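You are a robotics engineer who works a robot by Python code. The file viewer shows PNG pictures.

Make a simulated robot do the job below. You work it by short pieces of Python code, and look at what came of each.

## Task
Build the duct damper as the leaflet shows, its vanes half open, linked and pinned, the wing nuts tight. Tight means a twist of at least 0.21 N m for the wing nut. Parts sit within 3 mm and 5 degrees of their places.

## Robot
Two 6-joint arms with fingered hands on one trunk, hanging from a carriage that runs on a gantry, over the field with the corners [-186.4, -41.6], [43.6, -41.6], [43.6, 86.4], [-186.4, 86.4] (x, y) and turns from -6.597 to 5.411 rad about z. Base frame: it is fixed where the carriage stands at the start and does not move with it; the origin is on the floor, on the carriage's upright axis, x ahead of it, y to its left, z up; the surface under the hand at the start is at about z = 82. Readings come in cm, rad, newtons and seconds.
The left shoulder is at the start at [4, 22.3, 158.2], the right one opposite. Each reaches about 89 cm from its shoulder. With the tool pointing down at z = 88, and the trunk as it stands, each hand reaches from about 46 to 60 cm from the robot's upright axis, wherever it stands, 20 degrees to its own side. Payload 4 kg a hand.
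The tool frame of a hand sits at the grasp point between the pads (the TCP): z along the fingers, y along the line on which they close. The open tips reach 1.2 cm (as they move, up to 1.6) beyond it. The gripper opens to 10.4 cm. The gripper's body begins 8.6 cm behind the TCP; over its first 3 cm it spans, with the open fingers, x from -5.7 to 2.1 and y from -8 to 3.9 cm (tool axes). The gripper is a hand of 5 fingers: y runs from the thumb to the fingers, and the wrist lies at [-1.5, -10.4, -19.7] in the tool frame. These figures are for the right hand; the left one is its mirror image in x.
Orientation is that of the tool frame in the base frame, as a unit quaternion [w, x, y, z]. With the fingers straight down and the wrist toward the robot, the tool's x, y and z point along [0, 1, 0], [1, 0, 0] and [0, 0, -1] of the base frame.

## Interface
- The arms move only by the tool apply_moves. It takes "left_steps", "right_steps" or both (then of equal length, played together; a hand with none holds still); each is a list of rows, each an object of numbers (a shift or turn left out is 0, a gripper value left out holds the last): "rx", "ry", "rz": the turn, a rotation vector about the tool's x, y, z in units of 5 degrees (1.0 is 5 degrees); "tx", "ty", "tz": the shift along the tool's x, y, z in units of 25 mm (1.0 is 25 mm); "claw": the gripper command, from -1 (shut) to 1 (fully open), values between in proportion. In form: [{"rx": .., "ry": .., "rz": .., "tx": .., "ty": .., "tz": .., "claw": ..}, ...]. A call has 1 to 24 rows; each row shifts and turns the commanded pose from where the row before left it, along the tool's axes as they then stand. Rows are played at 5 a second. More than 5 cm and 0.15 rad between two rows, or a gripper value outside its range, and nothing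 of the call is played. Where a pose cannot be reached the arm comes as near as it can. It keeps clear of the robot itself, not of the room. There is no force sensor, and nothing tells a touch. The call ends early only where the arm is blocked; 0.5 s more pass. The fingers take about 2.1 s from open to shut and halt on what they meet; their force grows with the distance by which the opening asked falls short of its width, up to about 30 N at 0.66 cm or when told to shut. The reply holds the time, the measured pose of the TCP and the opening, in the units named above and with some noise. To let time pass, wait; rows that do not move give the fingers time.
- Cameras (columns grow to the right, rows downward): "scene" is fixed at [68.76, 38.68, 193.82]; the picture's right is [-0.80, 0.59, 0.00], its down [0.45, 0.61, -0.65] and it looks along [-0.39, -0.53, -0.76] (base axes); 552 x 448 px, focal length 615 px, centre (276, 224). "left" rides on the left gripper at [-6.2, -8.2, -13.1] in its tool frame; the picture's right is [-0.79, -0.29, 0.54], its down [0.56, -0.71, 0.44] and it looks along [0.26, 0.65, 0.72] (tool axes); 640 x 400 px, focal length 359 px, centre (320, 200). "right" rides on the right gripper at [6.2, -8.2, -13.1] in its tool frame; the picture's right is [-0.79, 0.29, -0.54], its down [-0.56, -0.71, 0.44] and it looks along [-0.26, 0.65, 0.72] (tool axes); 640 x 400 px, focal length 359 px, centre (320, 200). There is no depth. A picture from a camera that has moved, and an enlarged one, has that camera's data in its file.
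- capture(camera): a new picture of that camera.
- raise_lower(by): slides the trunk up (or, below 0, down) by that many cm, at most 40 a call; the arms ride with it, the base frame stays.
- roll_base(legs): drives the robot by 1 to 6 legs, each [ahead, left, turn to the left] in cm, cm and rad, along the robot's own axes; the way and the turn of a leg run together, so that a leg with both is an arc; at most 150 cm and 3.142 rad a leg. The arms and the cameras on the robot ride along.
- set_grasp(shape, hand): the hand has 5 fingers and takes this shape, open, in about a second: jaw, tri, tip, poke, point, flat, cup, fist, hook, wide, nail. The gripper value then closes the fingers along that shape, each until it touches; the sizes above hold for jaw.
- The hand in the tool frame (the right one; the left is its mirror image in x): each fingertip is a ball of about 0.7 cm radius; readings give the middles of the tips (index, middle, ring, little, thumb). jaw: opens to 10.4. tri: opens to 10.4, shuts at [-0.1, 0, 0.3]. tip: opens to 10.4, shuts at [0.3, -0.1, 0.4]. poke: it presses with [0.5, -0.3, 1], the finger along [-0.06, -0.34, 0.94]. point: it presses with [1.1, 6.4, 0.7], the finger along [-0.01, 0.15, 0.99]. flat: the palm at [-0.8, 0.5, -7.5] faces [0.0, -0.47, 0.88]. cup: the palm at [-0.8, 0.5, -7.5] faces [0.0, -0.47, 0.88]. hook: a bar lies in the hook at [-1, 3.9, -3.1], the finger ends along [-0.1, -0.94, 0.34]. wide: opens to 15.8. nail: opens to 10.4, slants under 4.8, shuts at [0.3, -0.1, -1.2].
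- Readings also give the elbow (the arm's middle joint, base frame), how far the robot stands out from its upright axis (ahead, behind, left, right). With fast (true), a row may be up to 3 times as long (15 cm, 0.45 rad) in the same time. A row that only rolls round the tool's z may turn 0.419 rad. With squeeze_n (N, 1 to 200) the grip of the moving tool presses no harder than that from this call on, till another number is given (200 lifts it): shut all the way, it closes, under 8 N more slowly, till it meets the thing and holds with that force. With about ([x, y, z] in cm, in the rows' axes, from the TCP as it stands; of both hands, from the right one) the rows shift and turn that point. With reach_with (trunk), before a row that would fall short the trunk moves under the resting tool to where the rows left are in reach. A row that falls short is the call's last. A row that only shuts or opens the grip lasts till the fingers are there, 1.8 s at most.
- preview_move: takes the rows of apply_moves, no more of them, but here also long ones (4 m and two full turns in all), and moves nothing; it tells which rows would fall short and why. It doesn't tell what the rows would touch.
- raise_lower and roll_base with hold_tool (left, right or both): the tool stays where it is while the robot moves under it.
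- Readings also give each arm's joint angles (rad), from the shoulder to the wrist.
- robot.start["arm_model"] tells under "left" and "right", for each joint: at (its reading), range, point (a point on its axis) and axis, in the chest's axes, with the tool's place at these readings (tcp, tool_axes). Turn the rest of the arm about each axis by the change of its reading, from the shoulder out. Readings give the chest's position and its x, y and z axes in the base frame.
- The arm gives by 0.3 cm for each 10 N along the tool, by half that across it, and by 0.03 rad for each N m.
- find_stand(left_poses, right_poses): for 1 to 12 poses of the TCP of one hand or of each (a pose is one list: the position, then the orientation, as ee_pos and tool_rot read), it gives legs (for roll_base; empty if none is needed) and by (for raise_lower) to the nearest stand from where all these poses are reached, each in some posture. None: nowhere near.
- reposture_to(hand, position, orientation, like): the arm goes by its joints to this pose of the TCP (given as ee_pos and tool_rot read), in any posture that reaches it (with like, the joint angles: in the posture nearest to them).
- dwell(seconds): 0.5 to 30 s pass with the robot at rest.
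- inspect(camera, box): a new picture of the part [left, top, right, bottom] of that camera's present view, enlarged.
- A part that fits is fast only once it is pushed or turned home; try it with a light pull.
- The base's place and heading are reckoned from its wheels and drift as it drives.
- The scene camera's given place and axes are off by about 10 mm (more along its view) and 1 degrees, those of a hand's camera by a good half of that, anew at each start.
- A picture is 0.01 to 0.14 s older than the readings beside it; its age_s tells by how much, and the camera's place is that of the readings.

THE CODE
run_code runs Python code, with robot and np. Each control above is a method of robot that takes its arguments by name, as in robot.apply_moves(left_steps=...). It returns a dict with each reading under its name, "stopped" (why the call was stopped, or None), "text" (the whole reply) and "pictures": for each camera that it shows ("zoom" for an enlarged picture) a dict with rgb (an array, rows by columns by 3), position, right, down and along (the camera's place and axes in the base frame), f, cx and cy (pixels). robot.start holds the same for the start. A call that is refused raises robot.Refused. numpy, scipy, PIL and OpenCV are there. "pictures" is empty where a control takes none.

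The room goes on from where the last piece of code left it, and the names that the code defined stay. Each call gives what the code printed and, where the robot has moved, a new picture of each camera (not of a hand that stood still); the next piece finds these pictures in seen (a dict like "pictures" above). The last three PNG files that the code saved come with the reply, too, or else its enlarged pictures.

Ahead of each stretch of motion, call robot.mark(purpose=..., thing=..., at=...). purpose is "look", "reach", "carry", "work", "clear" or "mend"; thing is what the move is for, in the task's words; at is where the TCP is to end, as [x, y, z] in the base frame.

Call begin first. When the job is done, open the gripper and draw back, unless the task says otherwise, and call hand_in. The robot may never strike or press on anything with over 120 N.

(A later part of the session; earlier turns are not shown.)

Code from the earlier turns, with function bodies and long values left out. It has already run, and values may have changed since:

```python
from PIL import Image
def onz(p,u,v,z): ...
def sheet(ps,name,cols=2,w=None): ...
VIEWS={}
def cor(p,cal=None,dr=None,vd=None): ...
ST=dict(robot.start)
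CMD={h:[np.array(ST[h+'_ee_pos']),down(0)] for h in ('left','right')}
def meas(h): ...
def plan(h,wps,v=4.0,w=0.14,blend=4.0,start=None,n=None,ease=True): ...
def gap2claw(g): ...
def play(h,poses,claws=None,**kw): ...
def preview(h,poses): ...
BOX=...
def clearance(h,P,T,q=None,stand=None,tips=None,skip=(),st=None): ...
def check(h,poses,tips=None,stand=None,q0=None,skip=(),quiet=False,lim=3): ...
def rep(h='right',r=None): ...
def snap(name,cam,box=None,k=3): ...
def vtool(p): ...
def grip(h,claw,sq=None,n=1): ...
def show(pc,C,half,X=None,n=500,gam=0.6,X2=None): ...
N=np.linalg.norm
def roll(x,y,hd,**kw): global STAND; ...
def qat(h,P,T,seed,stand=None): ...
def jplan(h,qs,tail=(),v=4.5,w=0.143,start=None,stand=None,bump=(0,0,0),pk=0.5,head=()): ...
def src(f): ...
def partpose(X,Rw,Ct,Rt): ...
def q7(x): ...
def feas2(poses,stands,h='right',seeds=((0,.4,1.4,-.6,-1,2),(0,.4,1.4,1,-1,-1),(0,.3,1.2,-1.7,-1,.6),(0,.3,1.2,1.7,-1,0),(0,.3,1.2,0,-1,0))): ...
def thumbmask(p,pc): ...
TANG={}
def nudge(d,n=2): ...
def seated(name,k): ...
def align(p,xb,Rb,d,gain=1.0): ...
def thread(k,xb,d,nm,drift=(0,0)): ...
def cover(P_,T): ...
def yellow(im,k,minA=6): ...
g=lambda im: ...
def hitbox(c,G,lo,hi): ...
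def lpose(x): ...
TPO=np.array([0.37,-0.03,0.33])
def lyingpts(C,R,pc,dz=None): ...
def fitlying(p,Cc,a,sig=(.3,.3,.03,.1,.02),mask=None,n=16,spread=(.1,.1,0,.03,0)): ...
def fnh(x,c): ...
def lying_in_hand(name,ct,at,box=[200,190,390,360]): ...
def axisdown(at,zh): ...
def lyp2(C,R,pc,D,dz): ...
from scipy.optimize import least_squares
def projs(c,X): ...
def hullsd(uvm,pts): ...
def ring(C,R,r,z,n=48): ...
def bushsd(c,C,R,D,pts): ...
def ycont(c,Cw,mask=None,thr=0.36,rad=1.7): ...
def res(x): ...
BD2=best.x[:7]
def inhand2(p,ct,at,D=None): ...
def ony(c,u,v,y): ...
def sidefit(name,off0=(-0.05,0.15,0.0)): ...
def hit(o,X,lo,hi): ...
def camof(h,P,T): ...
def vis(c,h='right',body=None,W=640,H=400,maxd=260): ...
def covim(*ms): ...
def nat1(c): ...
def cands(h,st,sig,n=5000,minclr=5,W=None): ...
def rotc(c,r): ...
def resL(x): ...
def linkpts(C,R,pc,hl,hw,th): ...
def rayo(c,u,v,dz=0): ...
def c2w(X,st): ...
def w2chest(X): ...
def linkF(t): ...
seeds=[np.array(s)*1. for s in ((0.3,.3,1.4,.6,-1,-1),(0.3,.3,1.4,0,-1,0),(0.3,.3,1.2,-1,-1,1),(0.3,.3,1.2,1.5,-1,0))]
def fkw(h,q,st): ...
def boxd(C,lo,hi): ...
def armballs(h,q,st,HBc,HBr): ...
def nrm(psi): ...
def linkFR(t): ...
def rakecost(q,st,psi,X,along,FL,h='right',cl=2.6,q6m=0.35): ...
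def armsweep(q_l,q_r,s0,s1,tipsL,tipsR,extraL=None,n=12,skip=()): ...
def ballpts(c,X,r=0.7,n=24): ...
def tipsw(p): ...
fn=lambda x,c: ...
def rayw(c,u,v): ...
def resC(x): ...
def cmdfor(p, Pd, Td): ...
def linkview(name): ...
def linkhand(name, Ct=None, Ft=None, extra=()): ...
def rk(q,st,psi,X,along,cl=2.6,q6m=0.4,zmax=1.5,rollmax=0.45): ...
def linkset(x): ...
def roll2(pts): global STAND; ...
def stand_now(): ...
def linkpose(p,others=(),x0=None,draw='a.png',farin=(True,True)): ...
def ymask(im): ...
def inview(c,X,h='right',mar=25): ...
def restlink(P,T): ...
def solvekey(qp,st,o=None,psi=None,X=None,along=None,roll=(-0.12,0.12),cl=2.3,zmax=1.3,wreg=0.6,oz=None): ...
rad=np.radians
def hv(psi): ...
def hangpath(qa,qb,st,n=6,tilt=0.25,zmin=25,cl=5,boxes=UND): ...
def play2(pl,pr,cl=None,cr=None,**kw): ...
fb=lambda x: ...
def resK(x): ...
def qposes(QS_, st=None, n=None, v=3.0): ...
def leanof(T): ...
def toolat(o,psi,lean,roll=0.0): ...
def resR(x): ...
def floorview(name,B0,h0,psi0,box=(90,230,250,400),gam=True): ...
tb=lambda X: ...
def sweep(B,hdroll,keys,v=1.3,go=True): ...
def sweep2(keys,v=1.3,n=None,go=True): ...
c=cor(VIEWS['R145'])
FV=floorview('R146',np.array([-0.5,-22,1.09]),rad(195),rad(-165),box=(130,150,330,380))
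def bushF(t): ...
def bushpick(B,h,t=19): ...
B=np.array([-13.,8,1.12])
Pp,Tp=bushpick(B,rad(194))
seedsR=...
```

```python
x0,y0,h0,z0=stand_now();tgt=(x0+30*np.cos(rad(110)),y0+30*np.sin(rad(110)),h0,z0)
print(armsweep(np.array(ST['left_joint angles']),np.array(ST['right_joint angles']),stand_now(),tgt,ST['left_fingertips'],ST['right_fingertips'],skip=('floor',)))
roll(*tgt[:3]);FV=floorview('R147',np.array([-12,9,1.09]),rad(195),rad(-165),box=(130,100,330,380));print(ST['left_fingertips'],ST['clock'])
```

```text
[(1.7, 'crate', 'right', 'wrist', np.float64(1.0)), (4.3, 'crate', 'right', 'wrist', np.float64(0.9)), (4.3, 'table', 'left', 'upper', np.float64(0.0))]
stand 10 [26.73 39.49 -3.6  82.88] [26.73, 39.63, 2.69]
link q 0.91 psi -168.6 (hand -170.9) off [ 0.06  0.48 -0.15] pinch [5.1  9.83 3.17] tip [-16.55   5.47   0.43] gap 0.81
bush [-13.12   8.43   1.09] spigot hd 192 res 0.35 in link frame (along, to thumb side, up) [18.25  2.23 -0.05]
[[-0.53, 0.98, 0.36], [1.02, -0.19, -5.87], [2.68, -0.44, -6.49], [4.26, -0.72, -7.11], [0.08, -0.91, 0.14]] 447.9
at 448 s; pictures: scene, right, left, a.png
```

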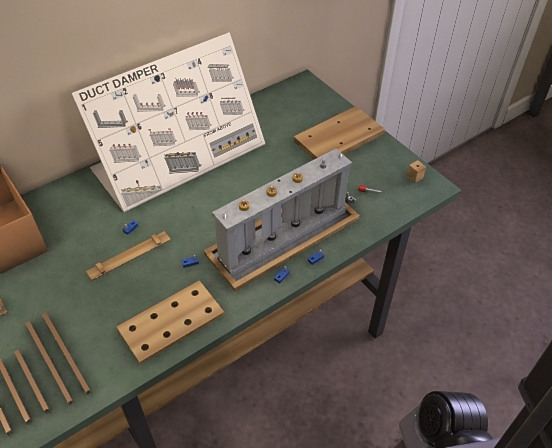

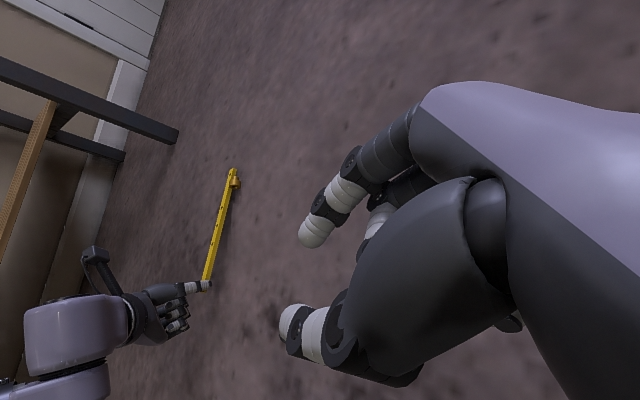

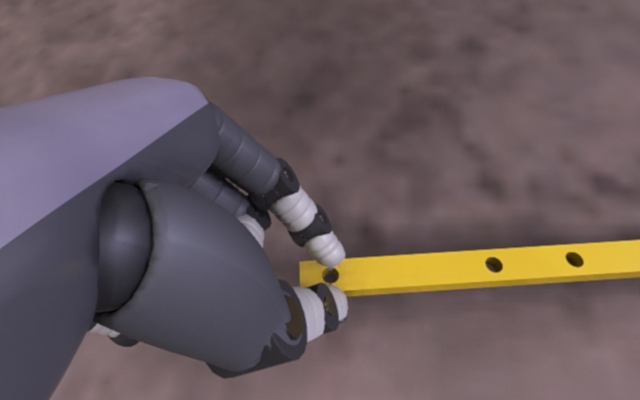

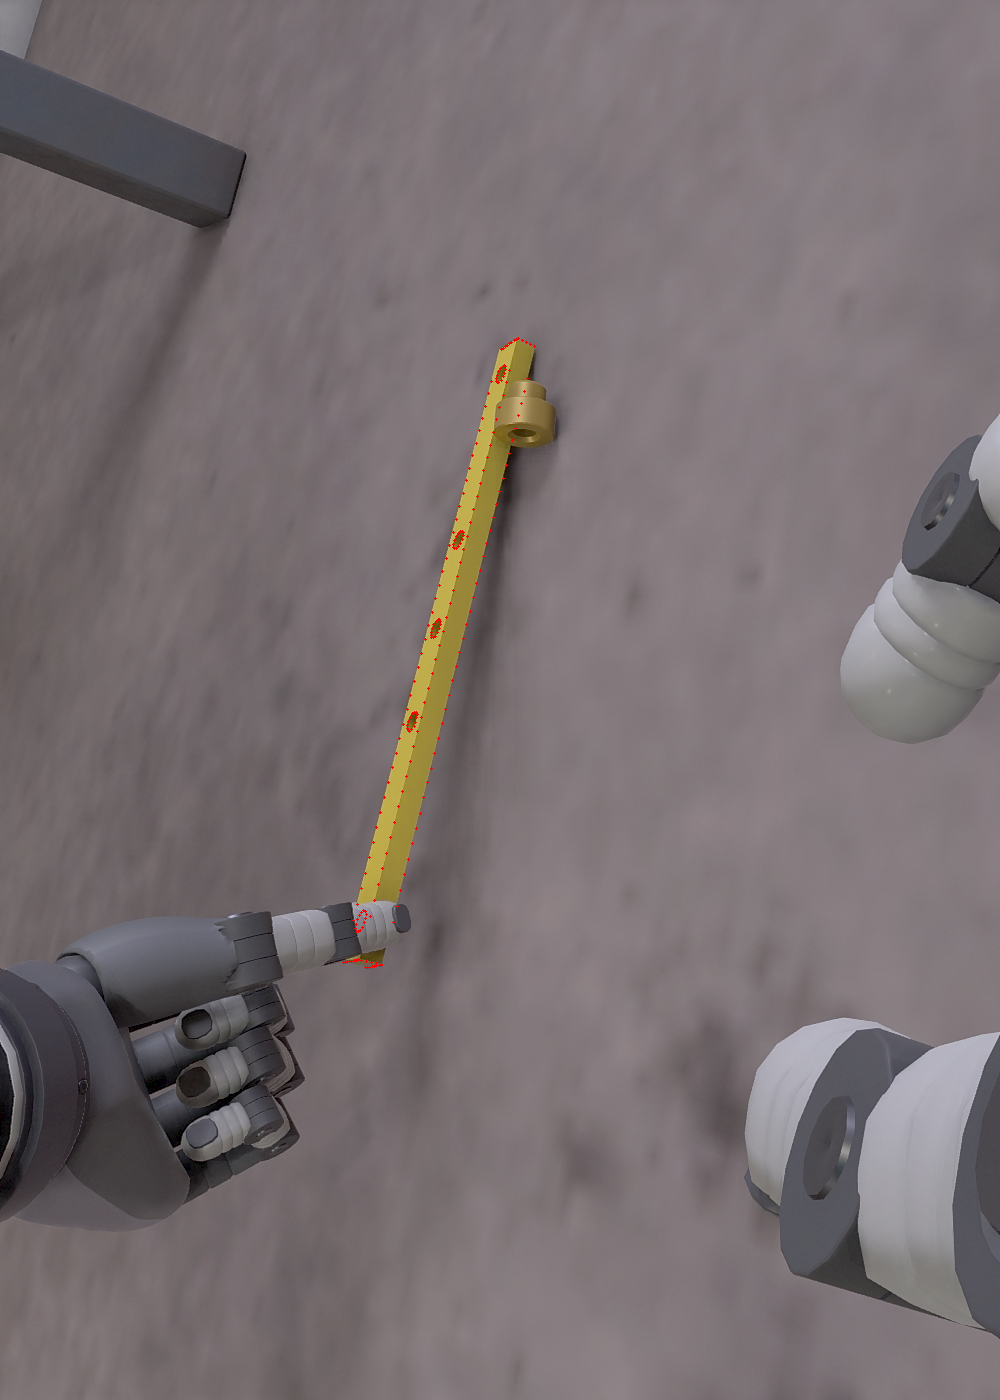

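```python
B=FV['B'].copy();Bh=FV['h'];Pp,Tp=bushpick(B+[0,0,0.03],Bh);qLc=np.array([0.08,0.15,0,2.4,0.1,-1.84,0.74])
for hd in (-1.5,-1.35,-1.2,-1.0,-0.8):
    stands=[(x,y,hd,82.9) for x in range(0,44,3) for y in range(12,48,3)]
    Q_,X_=feas2([(Pp,Tp),(Pp+[0,0,10],Tp)],stands,seeds=[np.array((-.3,.1,.7,.1,-1,-2.6))]);sc=Q_.min(1)
    for i in np.argsort(-sc)[:3]:
        P,T,_=fkw('left',qLc,stands[i]);print(stands[i],sc[i].round(2),X_[i,0],X_[i,1],[(d,k,n) for d,k,n in clearance('left',P,T,qLc,stands[i],ST['left_fingertips'])[:1]],P.round(0))
```

```text
(24, 12, -1.5, 82.9) 0.13 [-0.21  0.02  0.64 -0.23 -1.07 -2.78] [-0.53  0.03  1.38 -0.19 -1.48 -2.87] [(-1.7, 'legB', 'palm')] [ 55. -29.  53.]
(24, 15, -1.5, 82.9) 0.12 [-0.14  0.02  0.58 -0.23 -1.09 -2.79] [-0.47  0.03  1.35 -0.19 -1.52 -2.88] [(-0.4, 'legB', 'f0')] [ 55. -26.  53.]
(21, 18, -1.5, 82.9) 0.12 [-0.07 -0.02  0.53 -0.27 -1.12 -2.75] [-0.4  -0.03  1.32 -0.25 -1.56 -2.87] [(3.3, 'legB', 'f0')] [ 52. -23.  53.]
(27, 12, -1.35, 82.9) 0.24 [-0.29  0.09  0.65 -0.06 -1.02 -2.77] [-0.64  0.13  1.4  -0.   -1.42 -2.76] [(3.3, 'table', 'j6')] [ 64. -24.  53.]
(27, 15, -1.35, 82.9) 0.22 [-0.23  0.1   0.62 -0.05 -1.05 -2.78] [-0.58  0.14  1.39  0.01 -1.47 -2.78] [(5.5, 'table', 'j6')] [ 64. -21.  53.]
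(24, 18, -1.35, 82.9) 0.21 [-0.17  0.06  0.61 -0.09 -1.1  -2.75] [-0.5   0.09  1.38 -0.04 -1.53 -2.77] [(7.6, 'table', 'cam')] [ 61. -18.  53.]
(27, 15, -1.2, 82.9) 0.26 [-0.31  0.11  0.65  0.08 -1.01 -2.73] [-0.68  0.16  1.41  0.13 -1.4  -2.66] [(8.7, 'table', 'cam')] [ 69. -15.  53.]
(27, 18, -1.2, 82.9) 0.26 [-0.25  0.13  0.62  0.09 -1.04 -2.75] [-0.63  0.19  1.4   0.15 -1.45 -2.67] [(10.8, 'table', 'cam')] [ 69. -12.  53.]
(24, 21, -1.2, 82.9) 0.25 [-0.2   0.1   0.62  0.06 -1.1  -2.72] [-0.55  0.15  1.4   0.11 -1.52 -2.67] [(13.3, 'table', 'cam')] [66. -9. 53.]
(24, 21, -1.0, 82.9) 0.28 [-0.32  0.13  0.68  0.24 -1.04 -2.65] [-0.69  0.18  1.44  0.27 -1.41 -2.53] [(19.9, 'table', 'cam')] [71. -0. 53.]
(27, 18, -1.0, 82.9) 0.28 [-0.36  0.14  0.63  0.27 -0.96 -2.69] [-0.76  0.2   1.42  0.3  -1.33 -2.54] [(17.1, 'table', 'cam')] [74. -3. 53.]
(24, 24, -1.0, 82.9) 0.28 [-0.26  0.15  0.63  0.26 -1.06 -2.68] [-0.64  0.22  1.42  0.31 -1.45 -2.53] [(22.7, 'table', 'cam')] [71.  3. 53.]
(21, 27, -0.8, 82.9) 0.31 [-0.31  0.16  0.66  0.42 -1.05 -2.6 ] [-0.71  0.24  1.44  0.45 -1.39 -2.39] [(33.4, 'table', 'cam')] [71. 16. 53.]
(18, 30, -0.8, 82.9) 0.31 [-0.24  0.16  0.66  0.4  -1.11 -2.58] [-0.63  0.23  1.44  0.44 -1.47 -2.38] [(36.3, 'table', 'cam')] [68. 19. 53.]
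(24, 21, -0.8, 82.9) 0.28 [-0.41  0.13  0.66  0.42 -0.94 -2.61] [-0.82  0.18  1.43  0.41 -1.27 -2.42] [(27.6, 'table', 'cam')] [74. 10. 53.]
at 448 s; pictures: none, as the robot has not moved
```

```python
c=cor(VIEWS['R123']);print([onz(c,u,v,0).round(0).tolist() for u,v in ((875,646),(1012,78),(1140,60),(1100,345))],[ony(c,u,v,y_).round(0).tolist() for u,v,y_ in ((467,597,90),(250,235,85),(378,725,85))])
STB=(26,19,-1.15,82.9);s3=stand_now()
qP=qat('right',Pp+[0,0,9],Tp,q7([-0.63,0.19,1.4,0.15,-1.45,-2.67]),STB);print(qP)
ql=np.array(ST['left_joint angles']);STF=s3
q1=solvekey(ql,s3,o=tb([6.5,5.5,6.5]),psi=rad(-168),roll=(-0.1,0.1));q2=solvekey(q1,s3,o=tb([4.5,2.5,16]),psi=rad(-162),roll=(-0.1,0.1));q3=solvekey(q2,s3,o=tb([2,2,27]),psi=rad(-165),roll=(-0.1,0.1))
qLc=np.array([-0.05,0.15,0,2.35,0.1,-1.84,0.6]);QW=hangpath(q3,qLc,s3,n=5,zmin=27)
```

```text
[[-51.0, 90.0, 0.0], [15.0, 104.0, 0.0], [19.0, 87.0, 0.0], [-9.0, 77.0, 0.0]] [[-51.0, 90.0, 49.0], [-27.0, 85.0, 71.0], [-60.0, 85.0, 55.0]]
[-0.61  0.18  0.    1.36  0.17 -1.42 -2.64]
err 0.04 [-0.59  0.01  0.    1.05 -0.8  -0.83 -2.9 ] o [6.6 5.3 6.5] tip [-14.4   1.5   0.6] psi -168 roll -0.10 clr 30.6(table) fl 5.6 lean 28
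err 0.01 [-0.79  0.04  0.    1.46 -0.78 -1.   -2.81] o [ 4.6  2.4 16. ] tip [-10.9  -1.1   0.6] psi -162 roll -0.10 clr 28.0(table) fl 14.9 lean 39
err 0.00 [-0.96  0.05  0.    1.78 -0.95 -1.12 -2.77] o [ 2.1  1.9 27. ] tip [1.9 2.8 4.8] psi -165 roll -0.04 clr 25.1(table) fl 24.6 lean 50
[-0.96  0.05  0.    1.78 -0.95 -1.12 -2.77] [ 3.  2. 27.] tilt -0.04 z -0.64
[-1.03  0.08  0.    1.95 -0.42 -1.42 -2.32] [13. -2. 27.] tilt -0.25 z -0.68
[-1.01  0.08  0.    2.11  0.05 -1.65 -1.84] [19.  5. 27.] tilt -0.26 z -0.77
[-0.84  0.07  0.    2.25  0.37 -1.74 -1.31] [15. 16. 28.] tilt -0.26 z -0.85
[-0.58  0.07  0.    2.35  0.47 -1.76 -0.71] [ 3. 27. 32.] tilt -0.26 z -0.90
[-0.3   0.09  0.    2.39  0.35 -1.78 -0.07] [-9. 31. 39.] tilt -0.26 z -0.93
[-0.05  0.15  0.    2.35  0.1  -1.84  0.6 ] [-20.  31.  46.] tilt -0.19 z -0.96
at 448 s; pictures: none, as the robot has not moved
```

```python
BOX['crate']=([-70,80,0],[-20,170,75]);BOX['crate2']=([-20,94,0],[18,170,75])
QL=[ql,q1,q2,q3]+hangpath(q3,qLc,s3,n=5,zmin=27)[1:];pl=jplan('left',QL,w=0.145,v=4.0);check('left',pl,skip=('floor',));tl=preview('left',pl);print(tl[:40])
qr=np.array(ST['right_joint angles']);pr=jplan('right',[qr,(qr+qP)/2+[0,0.05,0,0.15,0,0,0],qP]);check('right',pr);tr=preview('right',pr);print(tr[:40])
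print(np.array([a for a,b in pl]).round(0)[::3].tolist(),np.array([a for a,b in pr]).round(0)[::3].tolist())
print(armsweep(qLc,qP,s3,STB,ST['left_fingertips'],ST['right_fingertips']))
```

```text
[-0.96  0.05  0.    1.78 -0.95 -1.12 -2.77] [ 3.  2. 27.] tilt -0.04 z -0.64
[-1.03  0.08  0.    1.95 -0.42 -1.42 -2.32] [13. -2. 27.] tilt -0.25 z -0.68
[-1.01  0.08  0.    2.11  0.05 -1.65 -1.84] [19.  5. 27.] tilt -0.26 z -0.77
[-0.84  0.07  0.    2.25  0.37 -1.74 -1.31] [15. 16. 28.] tilt -0.26 z -0.85
[-0.58  0.07  0.    2.35  0.47 -1.76 -0.71] [ 3. 27. 32.] tilt -0.26 z -0.90
[-0.3   0.09  0.    2.39  0.35 -1.78 -0.07] [-9. 31. 39.] tilt -0.26 z -0.93
[-0.05  0.15  0.    2.35  0.1  -1.84  0.6 ] [-20.  31.  46.] tilt -0.19 z -0.96
rows 36 ikerr 0.00 maxdq 0.17 qend [-0.05  0.15  0.    2.35  0.1  -1.84  0.6 ] min|q6| 0.82 margin 0.08(j7) []
every row is in reach
left fingertips at
rows 21 ikerr 0.00 maxdq 0.13 qend [-0.61  0.18  0.    1.36  0.17 -1.42 -2.64] min|q6| 1.42 margin 0.35(j2) []
every row is in reach
right fingertips a
[[6.0, 7.0, 5.0], [5.0, 3.0, 15.0], [3.0, 2.0, 27.0], [8.0, -1.0, 28.0], [13.0, -1.0, 27.0], [18.0, 2.0, 27.0], [19.0, 9.0, 27.0], [13.0, 18.0, 28.0], [5.0, 26.0, 32.0], [-4.0, 30.0, 36.0], [-12.0, 32.0, 41.0], [-18.0, 31.0, 45.0]] [[2.0, 55.0, 21.0], [9.0, 60.0, 17.0], [15.0, 64.0, 14.0], [24.0, 68.0, 11.0], [32.0, 70.0, 10.0], [40.0, 72.0, 9.0], [47.0, 72.0, 10.0]]
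[(2.6, 'table', 'left', 'wrist', np.float64(0.5)), (3.0, 'table', 'left', 'wrist', np.float64(0.6)), (3.9, 'table', 'left', 'wrist', np.float64(0.5))]
at 448 s; pictures: scene
```

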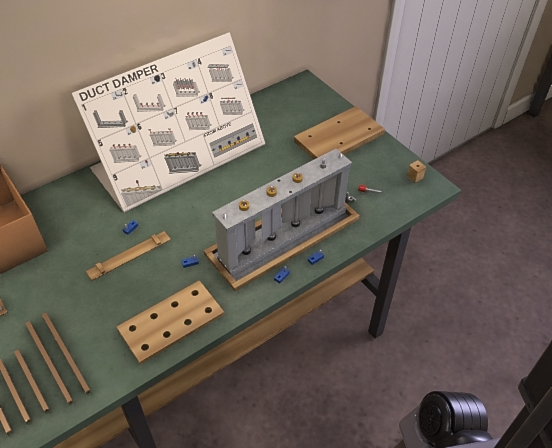

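```python
robot.mark(purpose='mend',thing='link, lifted clear of the brass bush',at=[round(float(a),1) for a in pl[-1][0]])
play('left',pl[:10]);print(ST['left_finger_gap'],ST['left_fingertips'])
pL=snap('L148','left',[200,150,480,400],4);z=snap('R148','right',[100,120,330,380],4);c=cor(z)
LX=linkpose(pL,x0=[135,0,0,0.1,0,-.2],farin=(False,),draw=None);sheet([g(pL['rgb']),g(z['rgb'])],'a.png',w=1500);print(yellow(z['rgb'],1))
```

```text
0.75 [[-0.56, 1.12, 0.39], [1.02, -0.19, -5.87], [2.68, -0.44, -6.49], [4.26, -0.72, -7.11], [-0.05, -0.99, 0.2]]
cost 7 t,roll,yaw [129.22   0.36  -2.82] slip [ 0.43  0.   -0.32] dir [-0.29  0.04 -0.96] pinch [ 7.89 -1.44 27.43] tip [ 1.48 -0.46  6.2 ]
[(544, 254, 1427), (534, 230, 49), (129, 563, 8368)]
at 450 s; pictures: scene, left, a.png
```

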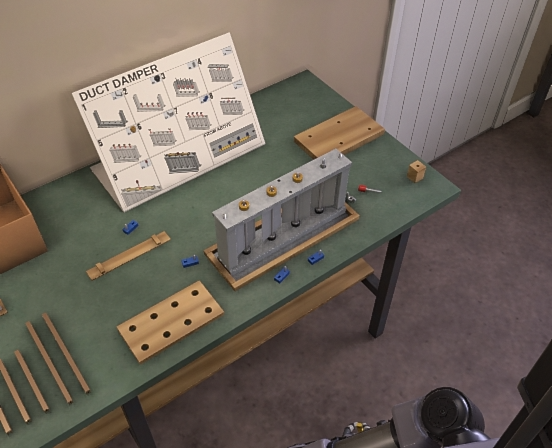

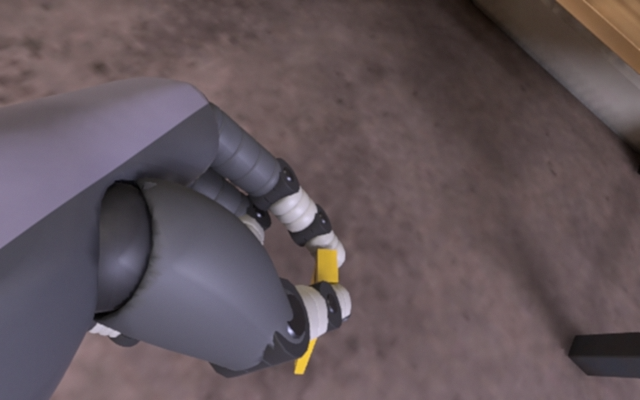

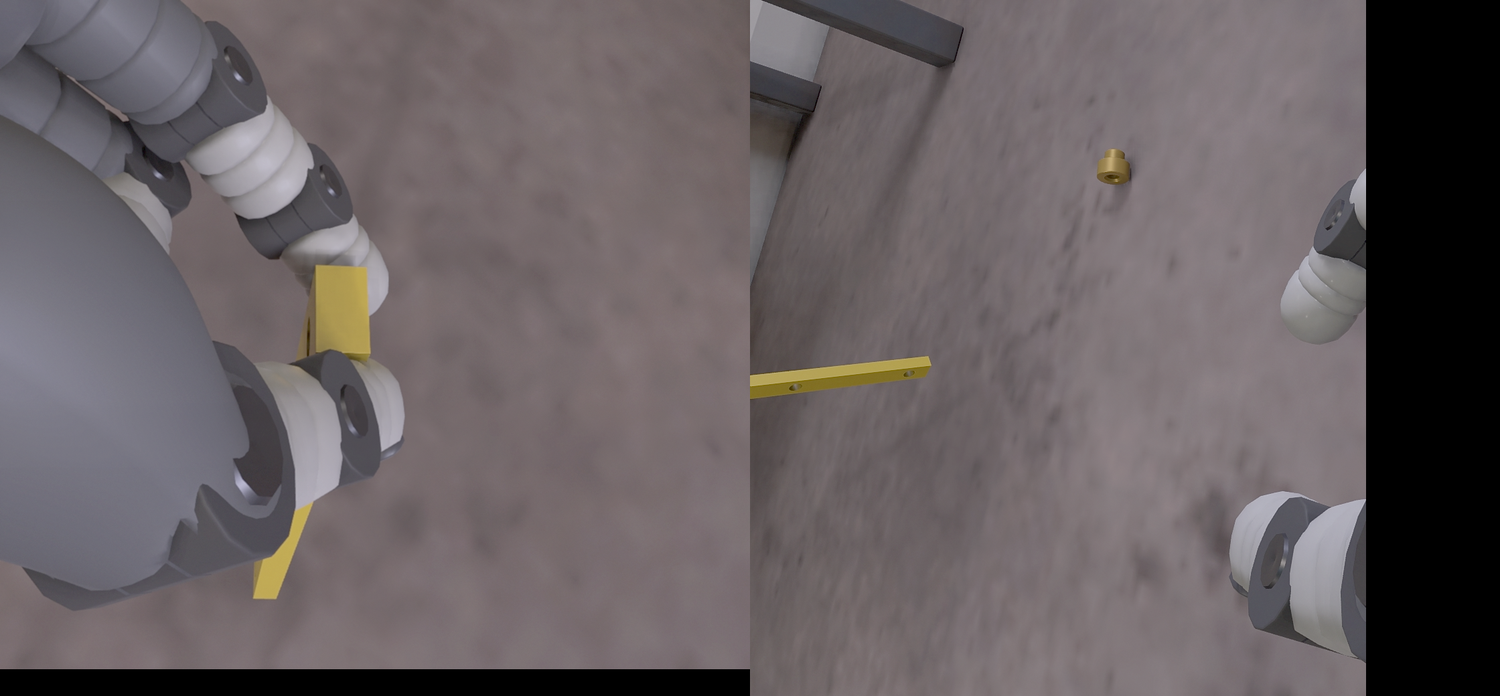

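```python
s4=(25,36,-2.0,82.9);print(armsweep(qLc,qP,s3,s4,ST['left_fingertips'],ST['right_fingertips']),armsweep(qLc,qP,s4,STB,ST['left_fingertips'],ST['right_fingertips']))
robot.mark(purpose='mend',thing='fallen brass bush',at=[round(float(a),1) for a in Pp])
play2(pl[10:],pr,cr=gap2claw(3.6));print(ST['left_finger_gap'],ST['left_fingertips'],ST['left_joint angles']);rep()
pL=snap('L149','left',[200,150,480,400],4);LX=linkpose(pL,x0=[105,0,0,0.1,0,-.2],farin=(True,))
```

```text
[(9.2, 'crate2', 'right', 'cam', np.float64(0.4)), (9.3, 'floor', 'right', 'tip0', np.float64(0.0)), (9.3, 'floor', 'right', 'tip0', np.float64(0.1))] [(9.3, 'floor', 'right', 'tip0', np.float64(0.0)), (9.3, 'floor', 'right', 'tip0', np.float64(0.1)), (9.3, 'floor', 'right', 'tip0', np.float64(0.2))]
0.75 [[-0.56, 1.12, 0.39], [1.02, -0.19, -5.87], [2.68, -0.44, -6.49], [4.26, -0.72, -7.11], [-0.05, -0.99, 0.2]] [-0.068, 0.141, 0.0, 2.372, 0.099, -1.834, 0.59]
right t 457.2 P [49.59 71.63 10.64] dP [-0.07 -0.72  0.35] dR [-0.08  0.21 -0.73] gap 3.45 q [-0.62  0.17  0.    1.38  0.17 -1.42 -2.63]
cost 11 t,roll,yaw [111.4    0.9    3.58] slip [ 0.22 -0.1  -0.26] dir [ 0.07 -0.15 -0.99] pinch [-19.66  31.08  46.12] tip [-18.18  27.72  24.23]
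at 457 s; pictures: scene, right, left, a.png
```

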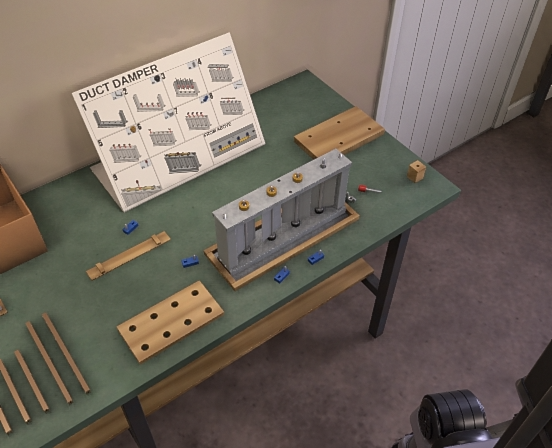

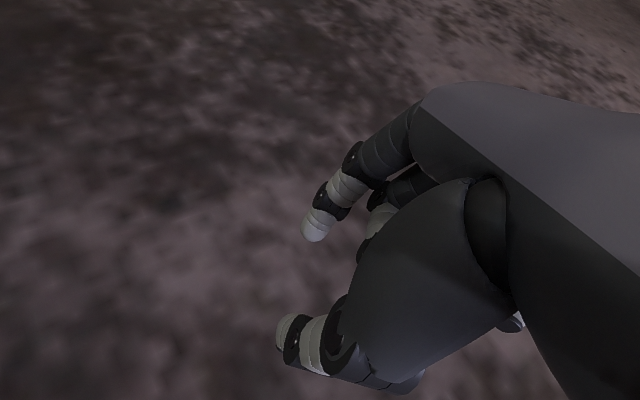

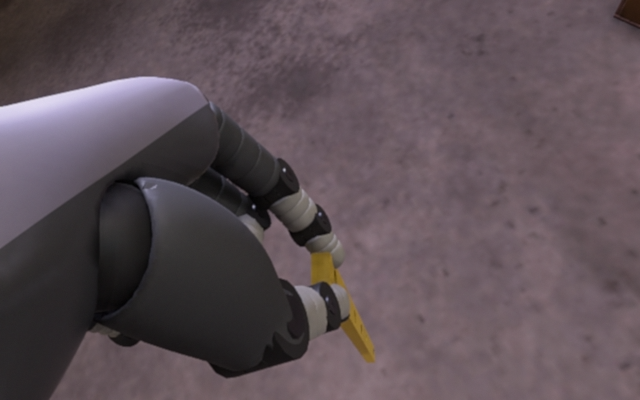

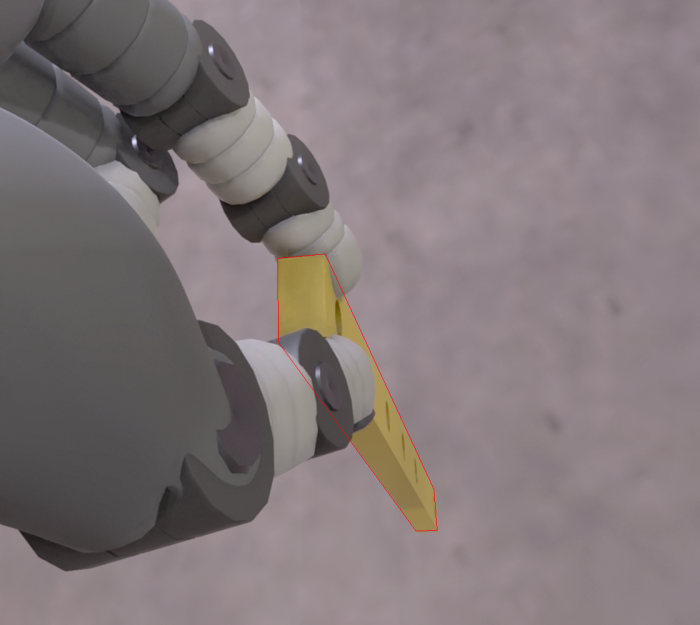

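```python
roll2([s4[:3],STB[:3]]);print(ST['left_finger_gap']);rep()
def floorbush(name,B0,h0):
    p=snap(name,'right',[120,140,420,400],4);pc=cor(p);tm=thumbmask(p,pc)
    yl=[(N(onz(pc,u,v,1.09)-B0),u,v) for u,v,a in yellow(p['rgb'],1,200)];B1=onz(pc,*min(yl)[1:],1.09) if yl else B0
    pts=ycont(pc,B1,thr=0.3);ok=~tm(pts)
    for dx,dy in ((0,10),(10,0),(-10,0)): ok&=~tm(pts+[dx,dy])
    pts=pts[ok];fb=lambda x:np.r_[bushsd(pc,*lpose([x[0],x[1],1.09+x[3],x[2],0]),BD2,pts),x[3]/0.02]
    rb=min((least_squares(fb,[B1[0],B1[1],h0+d,0],loss='soft_l1',f_scale=0.7) for d in (-.3,0,.3)),key=lambda r:r.cost);x=rb.x;Bn=np.r_[x[:2],1.09+x[3]]
    P,Tt=vtool(p);print('bush',Bn,'hd %.1f res %.2f n %d'%(np.degrees(x[2]),np.median(abs(rb.fun)),len(pts)),'in tool',Tt.T@(Bn-P),Tt.T@hv(x[2]))
    Image.fromarray(show(pc,Bn,3.5,lyingpts(*lpose([*Bn,x[2],0]),pc)[0],600)).save('a.png');return p,Bn,x[2]
p,B,Bh=floorbush('R150',B,Bh)
```

```text
stand 11 [26.11 19.   -1.15 82.89] [25.98, 18.99, -1.148] None
0.76
right t 464.1 P [-12.1    8.78  10.64] dP [0.41 0.31 0.35] dR [-0.03 -0.09 -0.79] gap 3.45 q [-0.62  0.17  0.    1.38  0.17 -1.42 -2.63]
bush [-13.26   8.24   1.09] hd 194.9 res 0.32 n 443 in tool [-2.12 -0.19  9.39] [ 0.91 -0.26  0.32]
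at 464 s; pictures: scene, right, left, a.png
```

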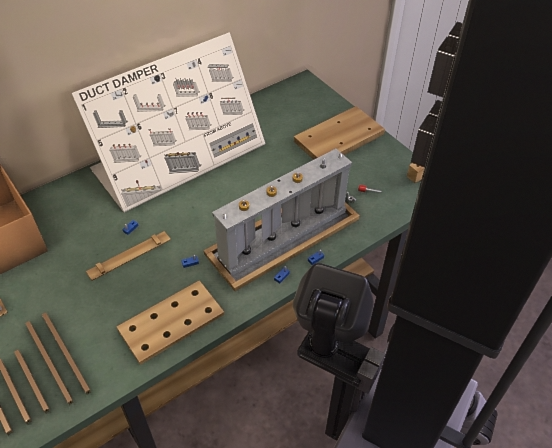

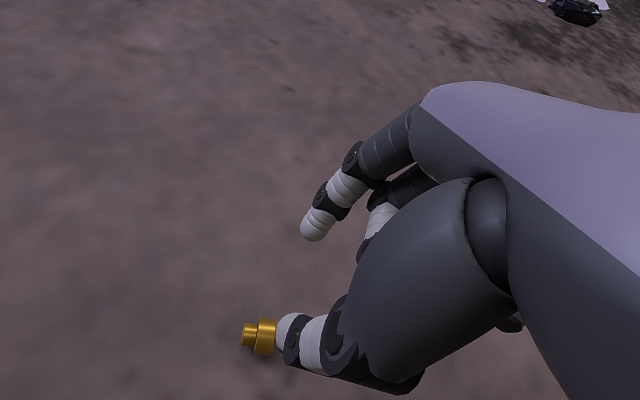

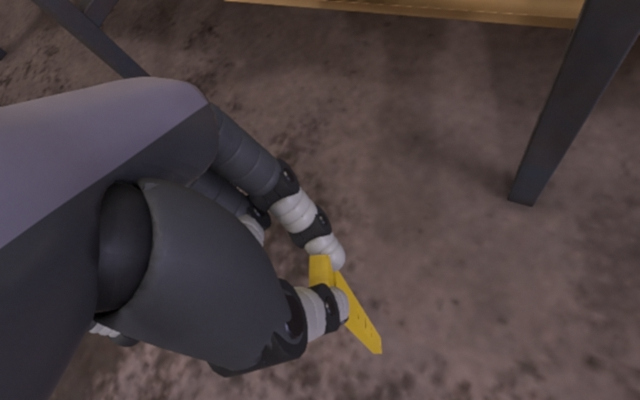

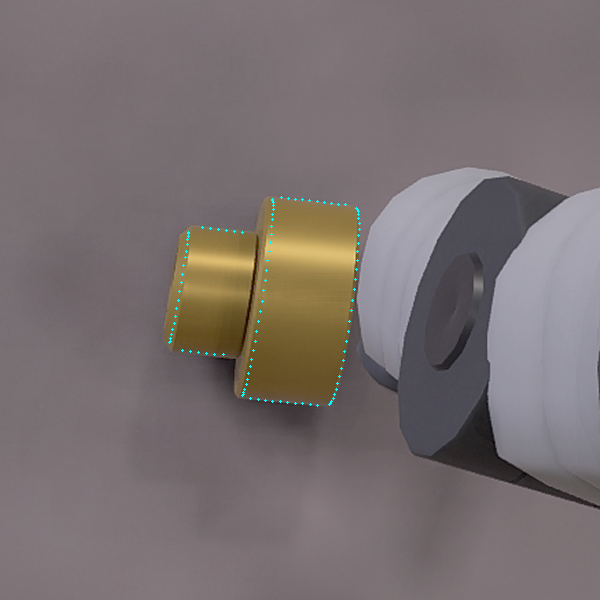

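```python
Pp,Tp=bushpick(B+[0,0,-0.03],Bh);ps=plan('right',[cmdfor(p,Pp+[0,0,1.6],Tp)],v=2.6);check('right',ps,skip=('floor',));play('right',ps);rep();p,B,Bh=floorbush('R151',B,Bh)
```

```text
rows 5 ikerr 0.00 maxdq 0.16 qend [-0.33  0.13  0.    0.77  0.09 -1.11 -2.73] min|q6| 1.11 margin 0.27(j7) []
right t 466.1 P [-12.77   8.24   2.7 ] dP [0.31 0.34 0.2 ] dR [ 0.03 -0.14 -0.92] gap 3.45 q [-0.35  0.13  0.    0.81  0.1  -1.12 -2.72]
bush [-13.23   8.29   0.98] hd 195.2 res 0.38 n 541 in tool [-0.26  0.04  1.73] [ 0.92 -0.21  0.32]
at 466 s; pictures: scene, right, a.png
```

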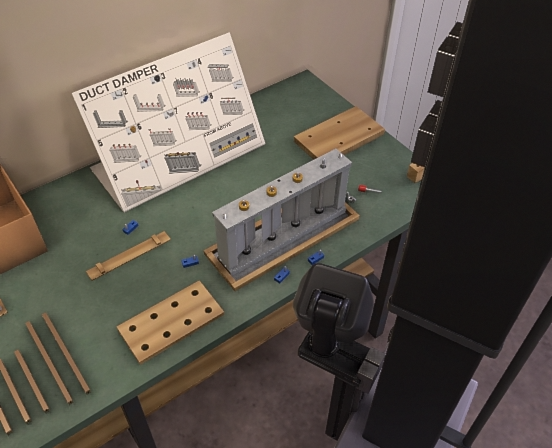

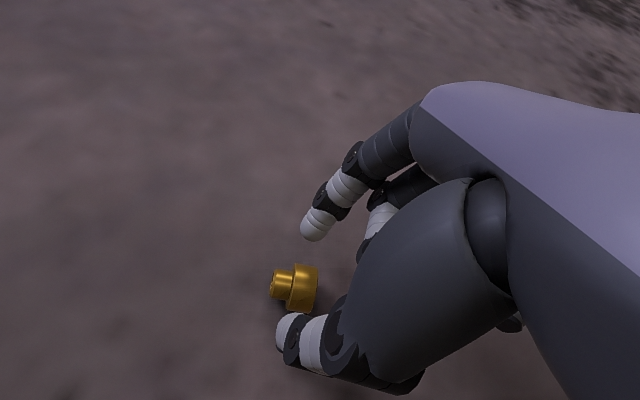

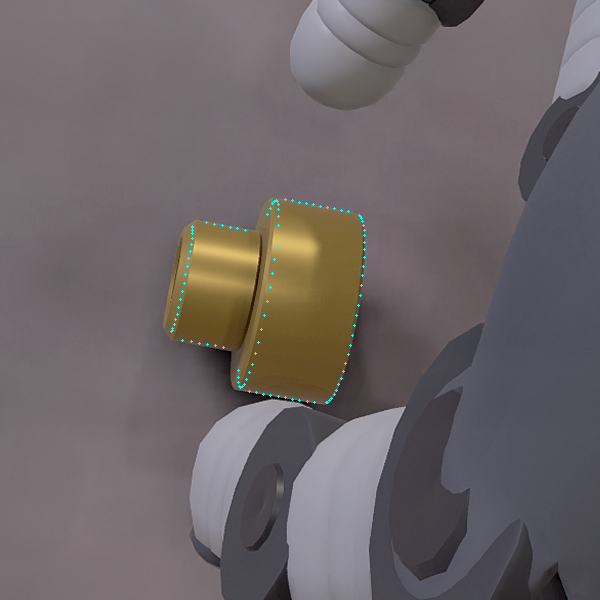

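```python
Pp,Tp=bushpick(np.array([-13.24,8.26,1.0]),Bh);ps=plan('right',[cmdfor(p,Pp,Tp)],n=3);play('right',ps);rep();p,B,Bh=floorbush('R152',B,Bh);print(TPO,ST['right_fingertips'],tipsw(p)[[0,4]])
```

```text
right t 467.0 P [-12.63   8.14   1.28] dP [0.32 0.27 0.29] dR [-0.03 -0.22 -0.85] gap 3.45 q [-0.26  0.12  0.    0.62  0.09 -1.03 -2.73]
bush [-13.24   8.19   1.17] hd 195.1 res 0.60 n 691 in tool [ 0.41 -0.03  0.25] [ 0.92 -0.21  0.32]
[ 0.37 -0.03  0.33] [[0.72, 2.51, 0.5], [-0.98, -0.42, -4.75], [-2.55, -0.71, -5.5], [-4.19, -0.95, -6.22], [-0.07, -2.6, 0.29]] [[-13.76  10.69   0.91]
 [-12.65   5.64   1.11]]
at 467 s; pictures: scene, right, a.png
```

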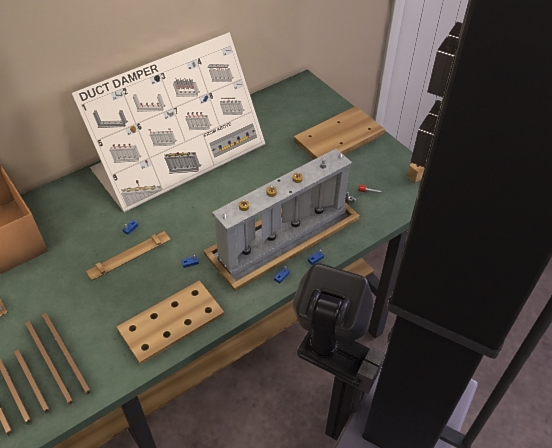

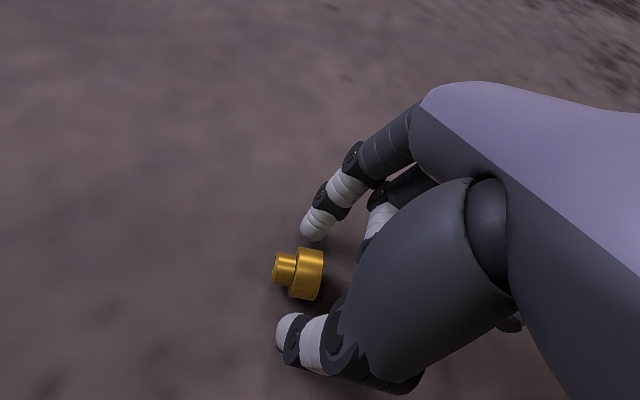

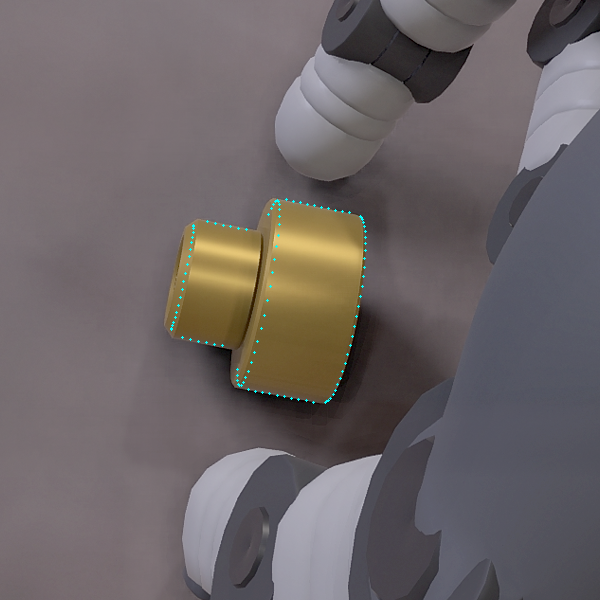

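```python
grip('right',-1,6,n=2);print(ST['right_finger_gap'],ST['left_finger_gap']);P0,T0=CMD['right'];play('right',plan('right',[(P0+[0,0,2.4],T0)],n=3));rep()
p=snap('R153','right',[200,190,390,360],5);ct,at,im=inhand2(p,np.array([0.42,0.0,0.22]),bushF(19)[:,0]);Image.fromarray(im).save('a.png');print(ST['right_fingertips'])
```

```text
1.75 0.75
right t 469.8 P [-12.65   8.12   3.76] dP [0.3  0.25 0.37] dR [ 0.04 -0.24 -0.81] gap 1.61 q [-0.39  0.13  0.    0.9   0.1  -1.17 -2.72]
res 0.37 centre [ 0.33 -0.14  0.33] axis [0.911, -0.249, 0.328] tip [ 1.66 -0.51  0.81]
[[0.78, 1.37, 0.42], [-1.09, -0.14, -5.9], [-2.59, -0.39, -6.64], [-4.34, -0.66, -6.95], [-0.01, -1.84, 0.27]]
at 470 s; pictures: scene, right, a.png
```

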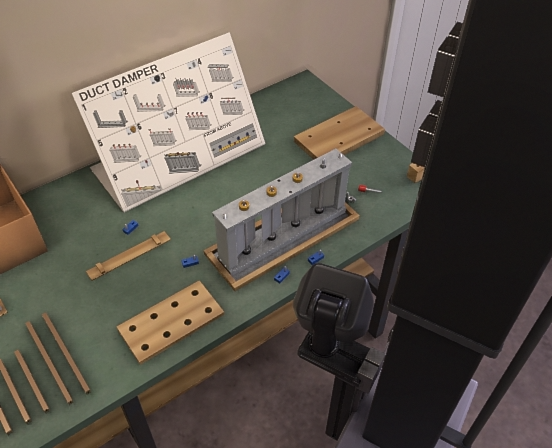

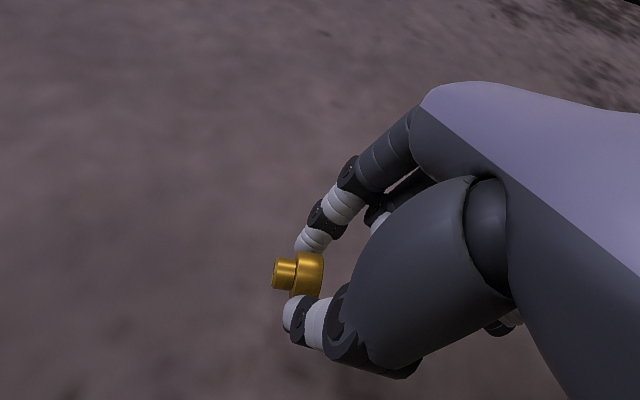

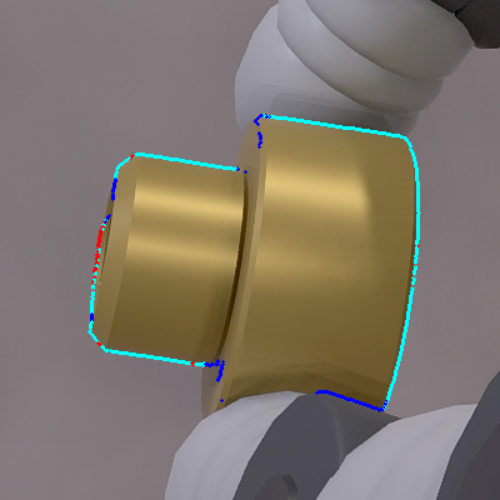

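```python
KP=[toolat(np.array([29.5,-49.44,107.5]),np.pi,22),toolat(np.array([41,-49.44,101.5]),np.pi,28),toolat(np.array([54.45,-49.44,83.6]),np.pi,33)]
for hd in (-1.15,-1.35,-1.55,-1.8):
    stands=[(x,y,hd,z) for x in (8,14,20,26) for y in (4,8,12,16,20) for z in (135,140,145,150,155)]
    Q_,X_=feas2(KP,stands,h='left',seeds=seeds);sc=Q_.min(1)
    for i in np.argsort(-sc)[:2]: print(stands[i],sc[i].round(2),X_[i].round(2).tolist())
print(armsweep(np.array(ST['left_joint angles']),np.array(ST['right_joint angles']),stand_now(),stand_now()[:3]+(150,),ST['left_fingertips'],ST['right_fingertips'],skip=('floor',)),meas('left')[0])
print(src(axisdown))
```

```text
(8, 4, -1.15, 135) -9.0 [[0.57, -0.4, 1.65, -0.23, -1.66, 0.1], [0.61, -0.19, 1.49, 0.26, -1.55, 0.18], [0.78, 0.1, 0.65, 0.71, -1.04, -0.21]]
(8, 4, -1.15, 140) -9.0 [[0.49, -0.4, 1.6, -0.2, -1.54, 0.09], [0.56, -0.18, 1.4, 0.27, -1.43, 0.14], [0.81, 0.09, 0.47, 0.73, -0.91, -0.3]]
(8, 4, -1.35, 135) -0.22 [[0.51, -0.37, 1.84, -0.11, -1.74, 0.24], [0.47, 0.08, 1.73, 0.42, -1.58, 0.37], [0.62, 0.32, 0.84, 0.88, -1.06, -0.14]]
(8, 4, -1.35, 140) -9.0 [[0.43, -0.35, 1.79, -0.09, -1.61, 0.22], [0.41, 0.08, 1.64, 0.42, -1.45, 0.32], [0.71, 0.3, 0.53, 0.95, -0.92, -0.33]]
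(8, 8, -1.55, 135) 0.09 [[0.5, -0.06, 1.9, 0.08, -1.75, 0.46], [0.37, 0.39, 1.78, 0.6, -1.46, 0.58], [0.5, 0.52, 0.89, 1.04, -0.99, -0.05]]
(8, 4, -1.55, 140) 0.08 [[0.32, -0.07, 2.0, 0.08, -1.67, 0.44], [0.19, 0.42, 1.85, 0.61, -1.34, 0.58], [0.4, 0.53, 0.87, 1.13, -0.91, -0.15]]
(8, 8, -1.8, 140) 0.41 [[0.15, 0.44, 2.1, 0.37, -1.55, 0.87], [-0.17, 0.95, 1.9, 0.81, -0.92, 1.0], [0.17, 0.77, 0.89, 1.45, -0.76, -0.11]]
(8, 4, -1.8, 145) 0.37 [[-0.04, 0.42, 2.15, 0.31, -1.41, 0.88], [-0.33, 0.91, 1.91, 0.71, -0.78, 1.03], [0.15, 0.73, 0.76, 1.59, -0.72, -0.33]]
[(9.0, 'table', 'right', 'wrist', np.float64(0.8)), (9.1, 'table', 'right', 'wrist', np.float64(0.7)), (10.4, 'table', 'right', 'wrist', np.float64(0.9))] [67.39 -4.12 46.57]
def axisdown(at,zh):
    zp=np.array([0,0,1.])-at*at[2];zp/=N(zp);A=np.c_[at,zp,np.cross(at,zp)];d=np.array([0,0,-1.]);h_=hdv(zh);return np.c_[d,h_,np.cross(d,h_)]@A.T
at 470 s; pictures: none, as the robot has not moved
```

```python
X4=np.r_[TANG[4][0][:2],0];TIPB=np.array(ST['right_fingertips'])
def thr(zh,z): 
    T=axisdown(at,zh);return X4+[0,0,z]-T@ct,T
seedsT=[np.array(s)*1. for s in ((-.5,.35,1.9,-1.2,-1.3,.5),(0,.3,1.8,-1.5,-.8,0),(0,.3,1.8,1.5,-.8,-2.8),(0,.3,1.8,-2.5,-.8,1),(0,.4,1.8,0,-.8,-1.5))]
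out=[]
for hd in (-1.8,-1.5,-1.2,-0.8):
    stands=[(x,y,hd,z) for x in (-10,0,8,16,24) for y in (4,10,16,24,32,40) for z in (132,139,146)]
    for zh in (-60,-80,-100,-120,-140,-160,-180):
        Q_,X_=feas2([thr(zh,104),thr(zh,100.3)],stands,seeds=seedsT);sc=Q_.min(1)
        for i in np.argsort(-sc)[:2]:
            if sc[i]>0.15: out.append((sc[i],hd,zh,stands[i],X_[i,1]))
for hd in (-1.8,-1.5,-1.2,-0.8):
    for o in sorted([o for o in out if o[1]==hd],key=lambda o:-o[0])[:5]:
        print(round(o[0],2),o[2],o[3],o[4],clearance('right',*thr(o[2],100.3),q7(o[4]),o[3],TIPB,skip=('shaft4','vane4'))[:3])
```

```text
0.47 -60 (24, 10, -1.8, 139) [ 0.03  0.32  1.82  1.72 -1.34 -2.43] [(0.0, 'studL', 'thumb'), (0.5, 'toprail', 'tip4'), (0.9, 'postL', 'thumb')]
0.43 -60 (24, 4, -1.8, 139) [-0.15  0.45  1.98  1.82 -1.24 -2.46] [(0.0, 'studL', 'thumb'), (0.5, 'toprail', 'tip4'), (0.9, 'postL', 'thumb')]
0.41 -80 (24, 4, -1.8, 146) [-0.32  0.28  1.95  1.66 -0.94 -2.59] [(0.5, 'toprail', 'tip4'), (1.0, 'postL', 'thumb'), (1.3, 'studL', 'thumb')]
0.36 -80 (24, 10, -1.8, 139) [-0.17  0.22  2.05  1.45 -1.   -2.29] [(0.5, 'toprail', 'tip4'), (1.0, 'postL', 'thumb'), (1.3, 'studL', 'thumb')]
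0.17 -100 (24, 4, -1.8, 146) [-0.46  0.05  2.07  1.38 -0.67 -2.52] [(0.5, 'toprail', 'tip4'), (1.5, 'postL', 'thumb'), (2.1, 'studL', 'tip4')]
0.66 -60 (24, 24, -1.5, 132) [ 0.14  0.68  1.74  1.97 -1.03 -2.35] [(0.0, 'studL', 'thumb'), (0.5, 'toprail', 'tip4'), (0.9, 'postL', 'thumb')]
0.62 -60 (24, 32, -1.5, 132) [ 0.42  0.51  1.41  1.82 -1.21 -2.39] [(0.0, 'studL', 'thumb'), (0.5, 'toprail', 'tip4'), (0.9, 'postL', 'thumb')]
0.59 -80 (24, 32, -1.5, 132) [ 0.21  0.44  1.74  1.46 -0.8  -2.07] [(0.5, 'toprail', 'tip4'), (1.0, 'postL', 'thumb'), (1.3, 'studL', 'thumb')]
0.57 -80 (24, 24, -1.5, 139) [-0.05  0.5   1.84  1.65 -0.66 -2.28] [(0.5, 'toprail', 'tip4'), (1.0, 'postL', 'thumb'), (1.3, 'studL', 'thumb')]
0.34 -100 (24, 24, -1.5, 139) [-0.14  0.19  1.97  0.91 -0.47 -1.85] [(0.5, 'toprail', 'tip4'), (1.5, 'postL', 'thumb'), (2.1, 'studL', 'tip4')]
0.71 -60 (8, 40, -1.2, 132) [ 0.35  0.56  1.49  1.73 -0.9  -2.27] [(0.0, 'studL', 'thumb'), (0.5, 'toprail', 'tip4'), (0.9, 'postL', 'thumb')]
0.59 -60 (8, 32, -1.2, 132) [ 0.07  0.65  1.84  1.72 -0.72 -2.15] [(0.0, 'studL', 'thumb'), (0.5, 'toprail', 'tip4'), (0.9, 'postL', 'thumb')]
0.53 -80 (8, 40, -1.2, 132) [ 0.21  0.38  1.74  1.08 -0.59 -1.79] [(0.5, 'toprail', 'tip4'), (1.0, 'postL', 'thumb'), (1.3, 'studL', 'thumb')]
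0.47 -80 (8, 40, -1.2, 139) [ 0.2   0.36  1.57  1.33 -0.52 -2.12] [(0.5, 'toprail', 'tip4'), (1.0, 'postL', 'thumb'), (1.3, 'studL', 'thumb')]
0.4 -120 (24, 16, -1.2, 139) [-0.64  0.41  1.95 -1.58 -0.45  0.84] [(0.5, 'toprail', 'tip4'), (1.6, 'bush3', 'f0'), (1.7, 'shaft3', 'f0')]
0.75 -140 (24, 40, -0.8, 146) [-0.26  0.6   1.27 -1.2  -0.87  0.98] [(0.5, 'shaft3', 'f0'), (0.5, 'toprail', 'tip4'), (1.3, 'bush3', 'f0')]
0.74 -140 (24, 40, -0.8, 139) [-0.35  0.72  1.54 -0.95 -1.    0.79] [(0.5, 'shaft3', 'f0'), (0.5, 'toprail', 'tip4'), (1.3, 'bush3', 'f0')]
0.69 -160 (24, 40, -0.8, 139) [-0.08  0.55  1.38 -0.96 -1.25  0.62] [(0.2, 'shaft3', 'f0'), (0.5, 'toprail', 'tip4'), (1.3, 'bush3', 'f0')]
0.65 -120 (16, 40, -0.8, 139) [-0.38  0.74  1.56 -1.14 -0.7   0.89] [(0.5, 'toprail', 'tip4'), (1.6, 'bush3', 'f0'), (1.7, 'shaft3', 'f0')]
0.65 -120 (8, 40, -0.8, 132) [-0.18  0.56  1.76 -0.87 -0.78  0.32] [(0.5, 'toprail', 'tip4'), (1.6, 'bush3', 'f0'), (1.7, 'shaft3', 'f0')]
at 470 s; pictures: none, as the robot has not moved
```

```python
STR=(21,8,-1.8,141.0);ZH=-80
Q_,X_=feas2(KP,[STR],h='left',seeds=seeds);print(Q_,X_[0])
Q_,X_=feas2([thr(ZH,104),thr(ZH,100.3)],[STR],seeds=seedsT);print(Q_,X_[0])
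Pt,Tt_=thr(ZH,105);qT=qat('right',Pt,Tt_,q7(X_[0,0]),STR);qT0=qat('right',Pt+[-3,9,3],Tt_,qT,STR);print(qT0)
Pl,Tl=toolat(np.array([36.,-44,110]),np.pi,22);qL0=qat('left',Pl,Tl,q7([0.2,0.1,2.2,0.1,-1.7,0.7]),STR);print(qL0)
s5=stand_now()[:3]+(141.0,);print(armsweep(qL0,qT0,s5,STR,ST['left_fingertips'],TIPB))
print([[fkw(h,q,tuple(np.array(s5)*(1-s)+np.array(STR)*s))[0].round(0).tolist() for s in np.linspace(0,1,5)] for h,q in (('left',qL0),('right',qT0))])
```

```text
[[-0.    0.53  0.65]] [[ 0.28 -0.15  1.98 -0.15 -1.6   0.6 ]
 [ 0.05  0.38  1.97  0.39 -1.3   0.85]
 [ 0.02  0.57  1.3   0.94 -0.7   0.38]]
[[0.27 0.27]] [[-0.24  0.12  2.17  1.33 -1.05 -2.24]
 [-0.24  0.12  2.06  1.4  -1.03 -2.37]]
[-0.53  0.59  0.    2.44  1.59 -0.66 -2.2 ]
[ 0.15  0.08  0.    2.27  0.06 -1.75  0.71]
[(9.6, 'shaft3', 'right', 'tip4', np.float64(0.5)), (9.6, 'shaft3', 'right', 'tip4', np.float64(0.6)), (9.6, 'shaft4', 'right', 'tip4', np.float64(0.8))]
[[[70.0, -13.0, 110.0], [63.0, -22.0, 110.0], [55.0, -31.0, 110.0], [46.0, -38.0, 110.0], [36.0, -44.0, 110.0]], [[28.0, -20.0, 108.0], [20.0, -23.0, 108.0], [13.0, -24.0, 108.0], [5.0, -25.0, 108.0], [-1.0, -24.0, 108.0]]]
at 470 s; pictures: none, as the robot has not moved
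```

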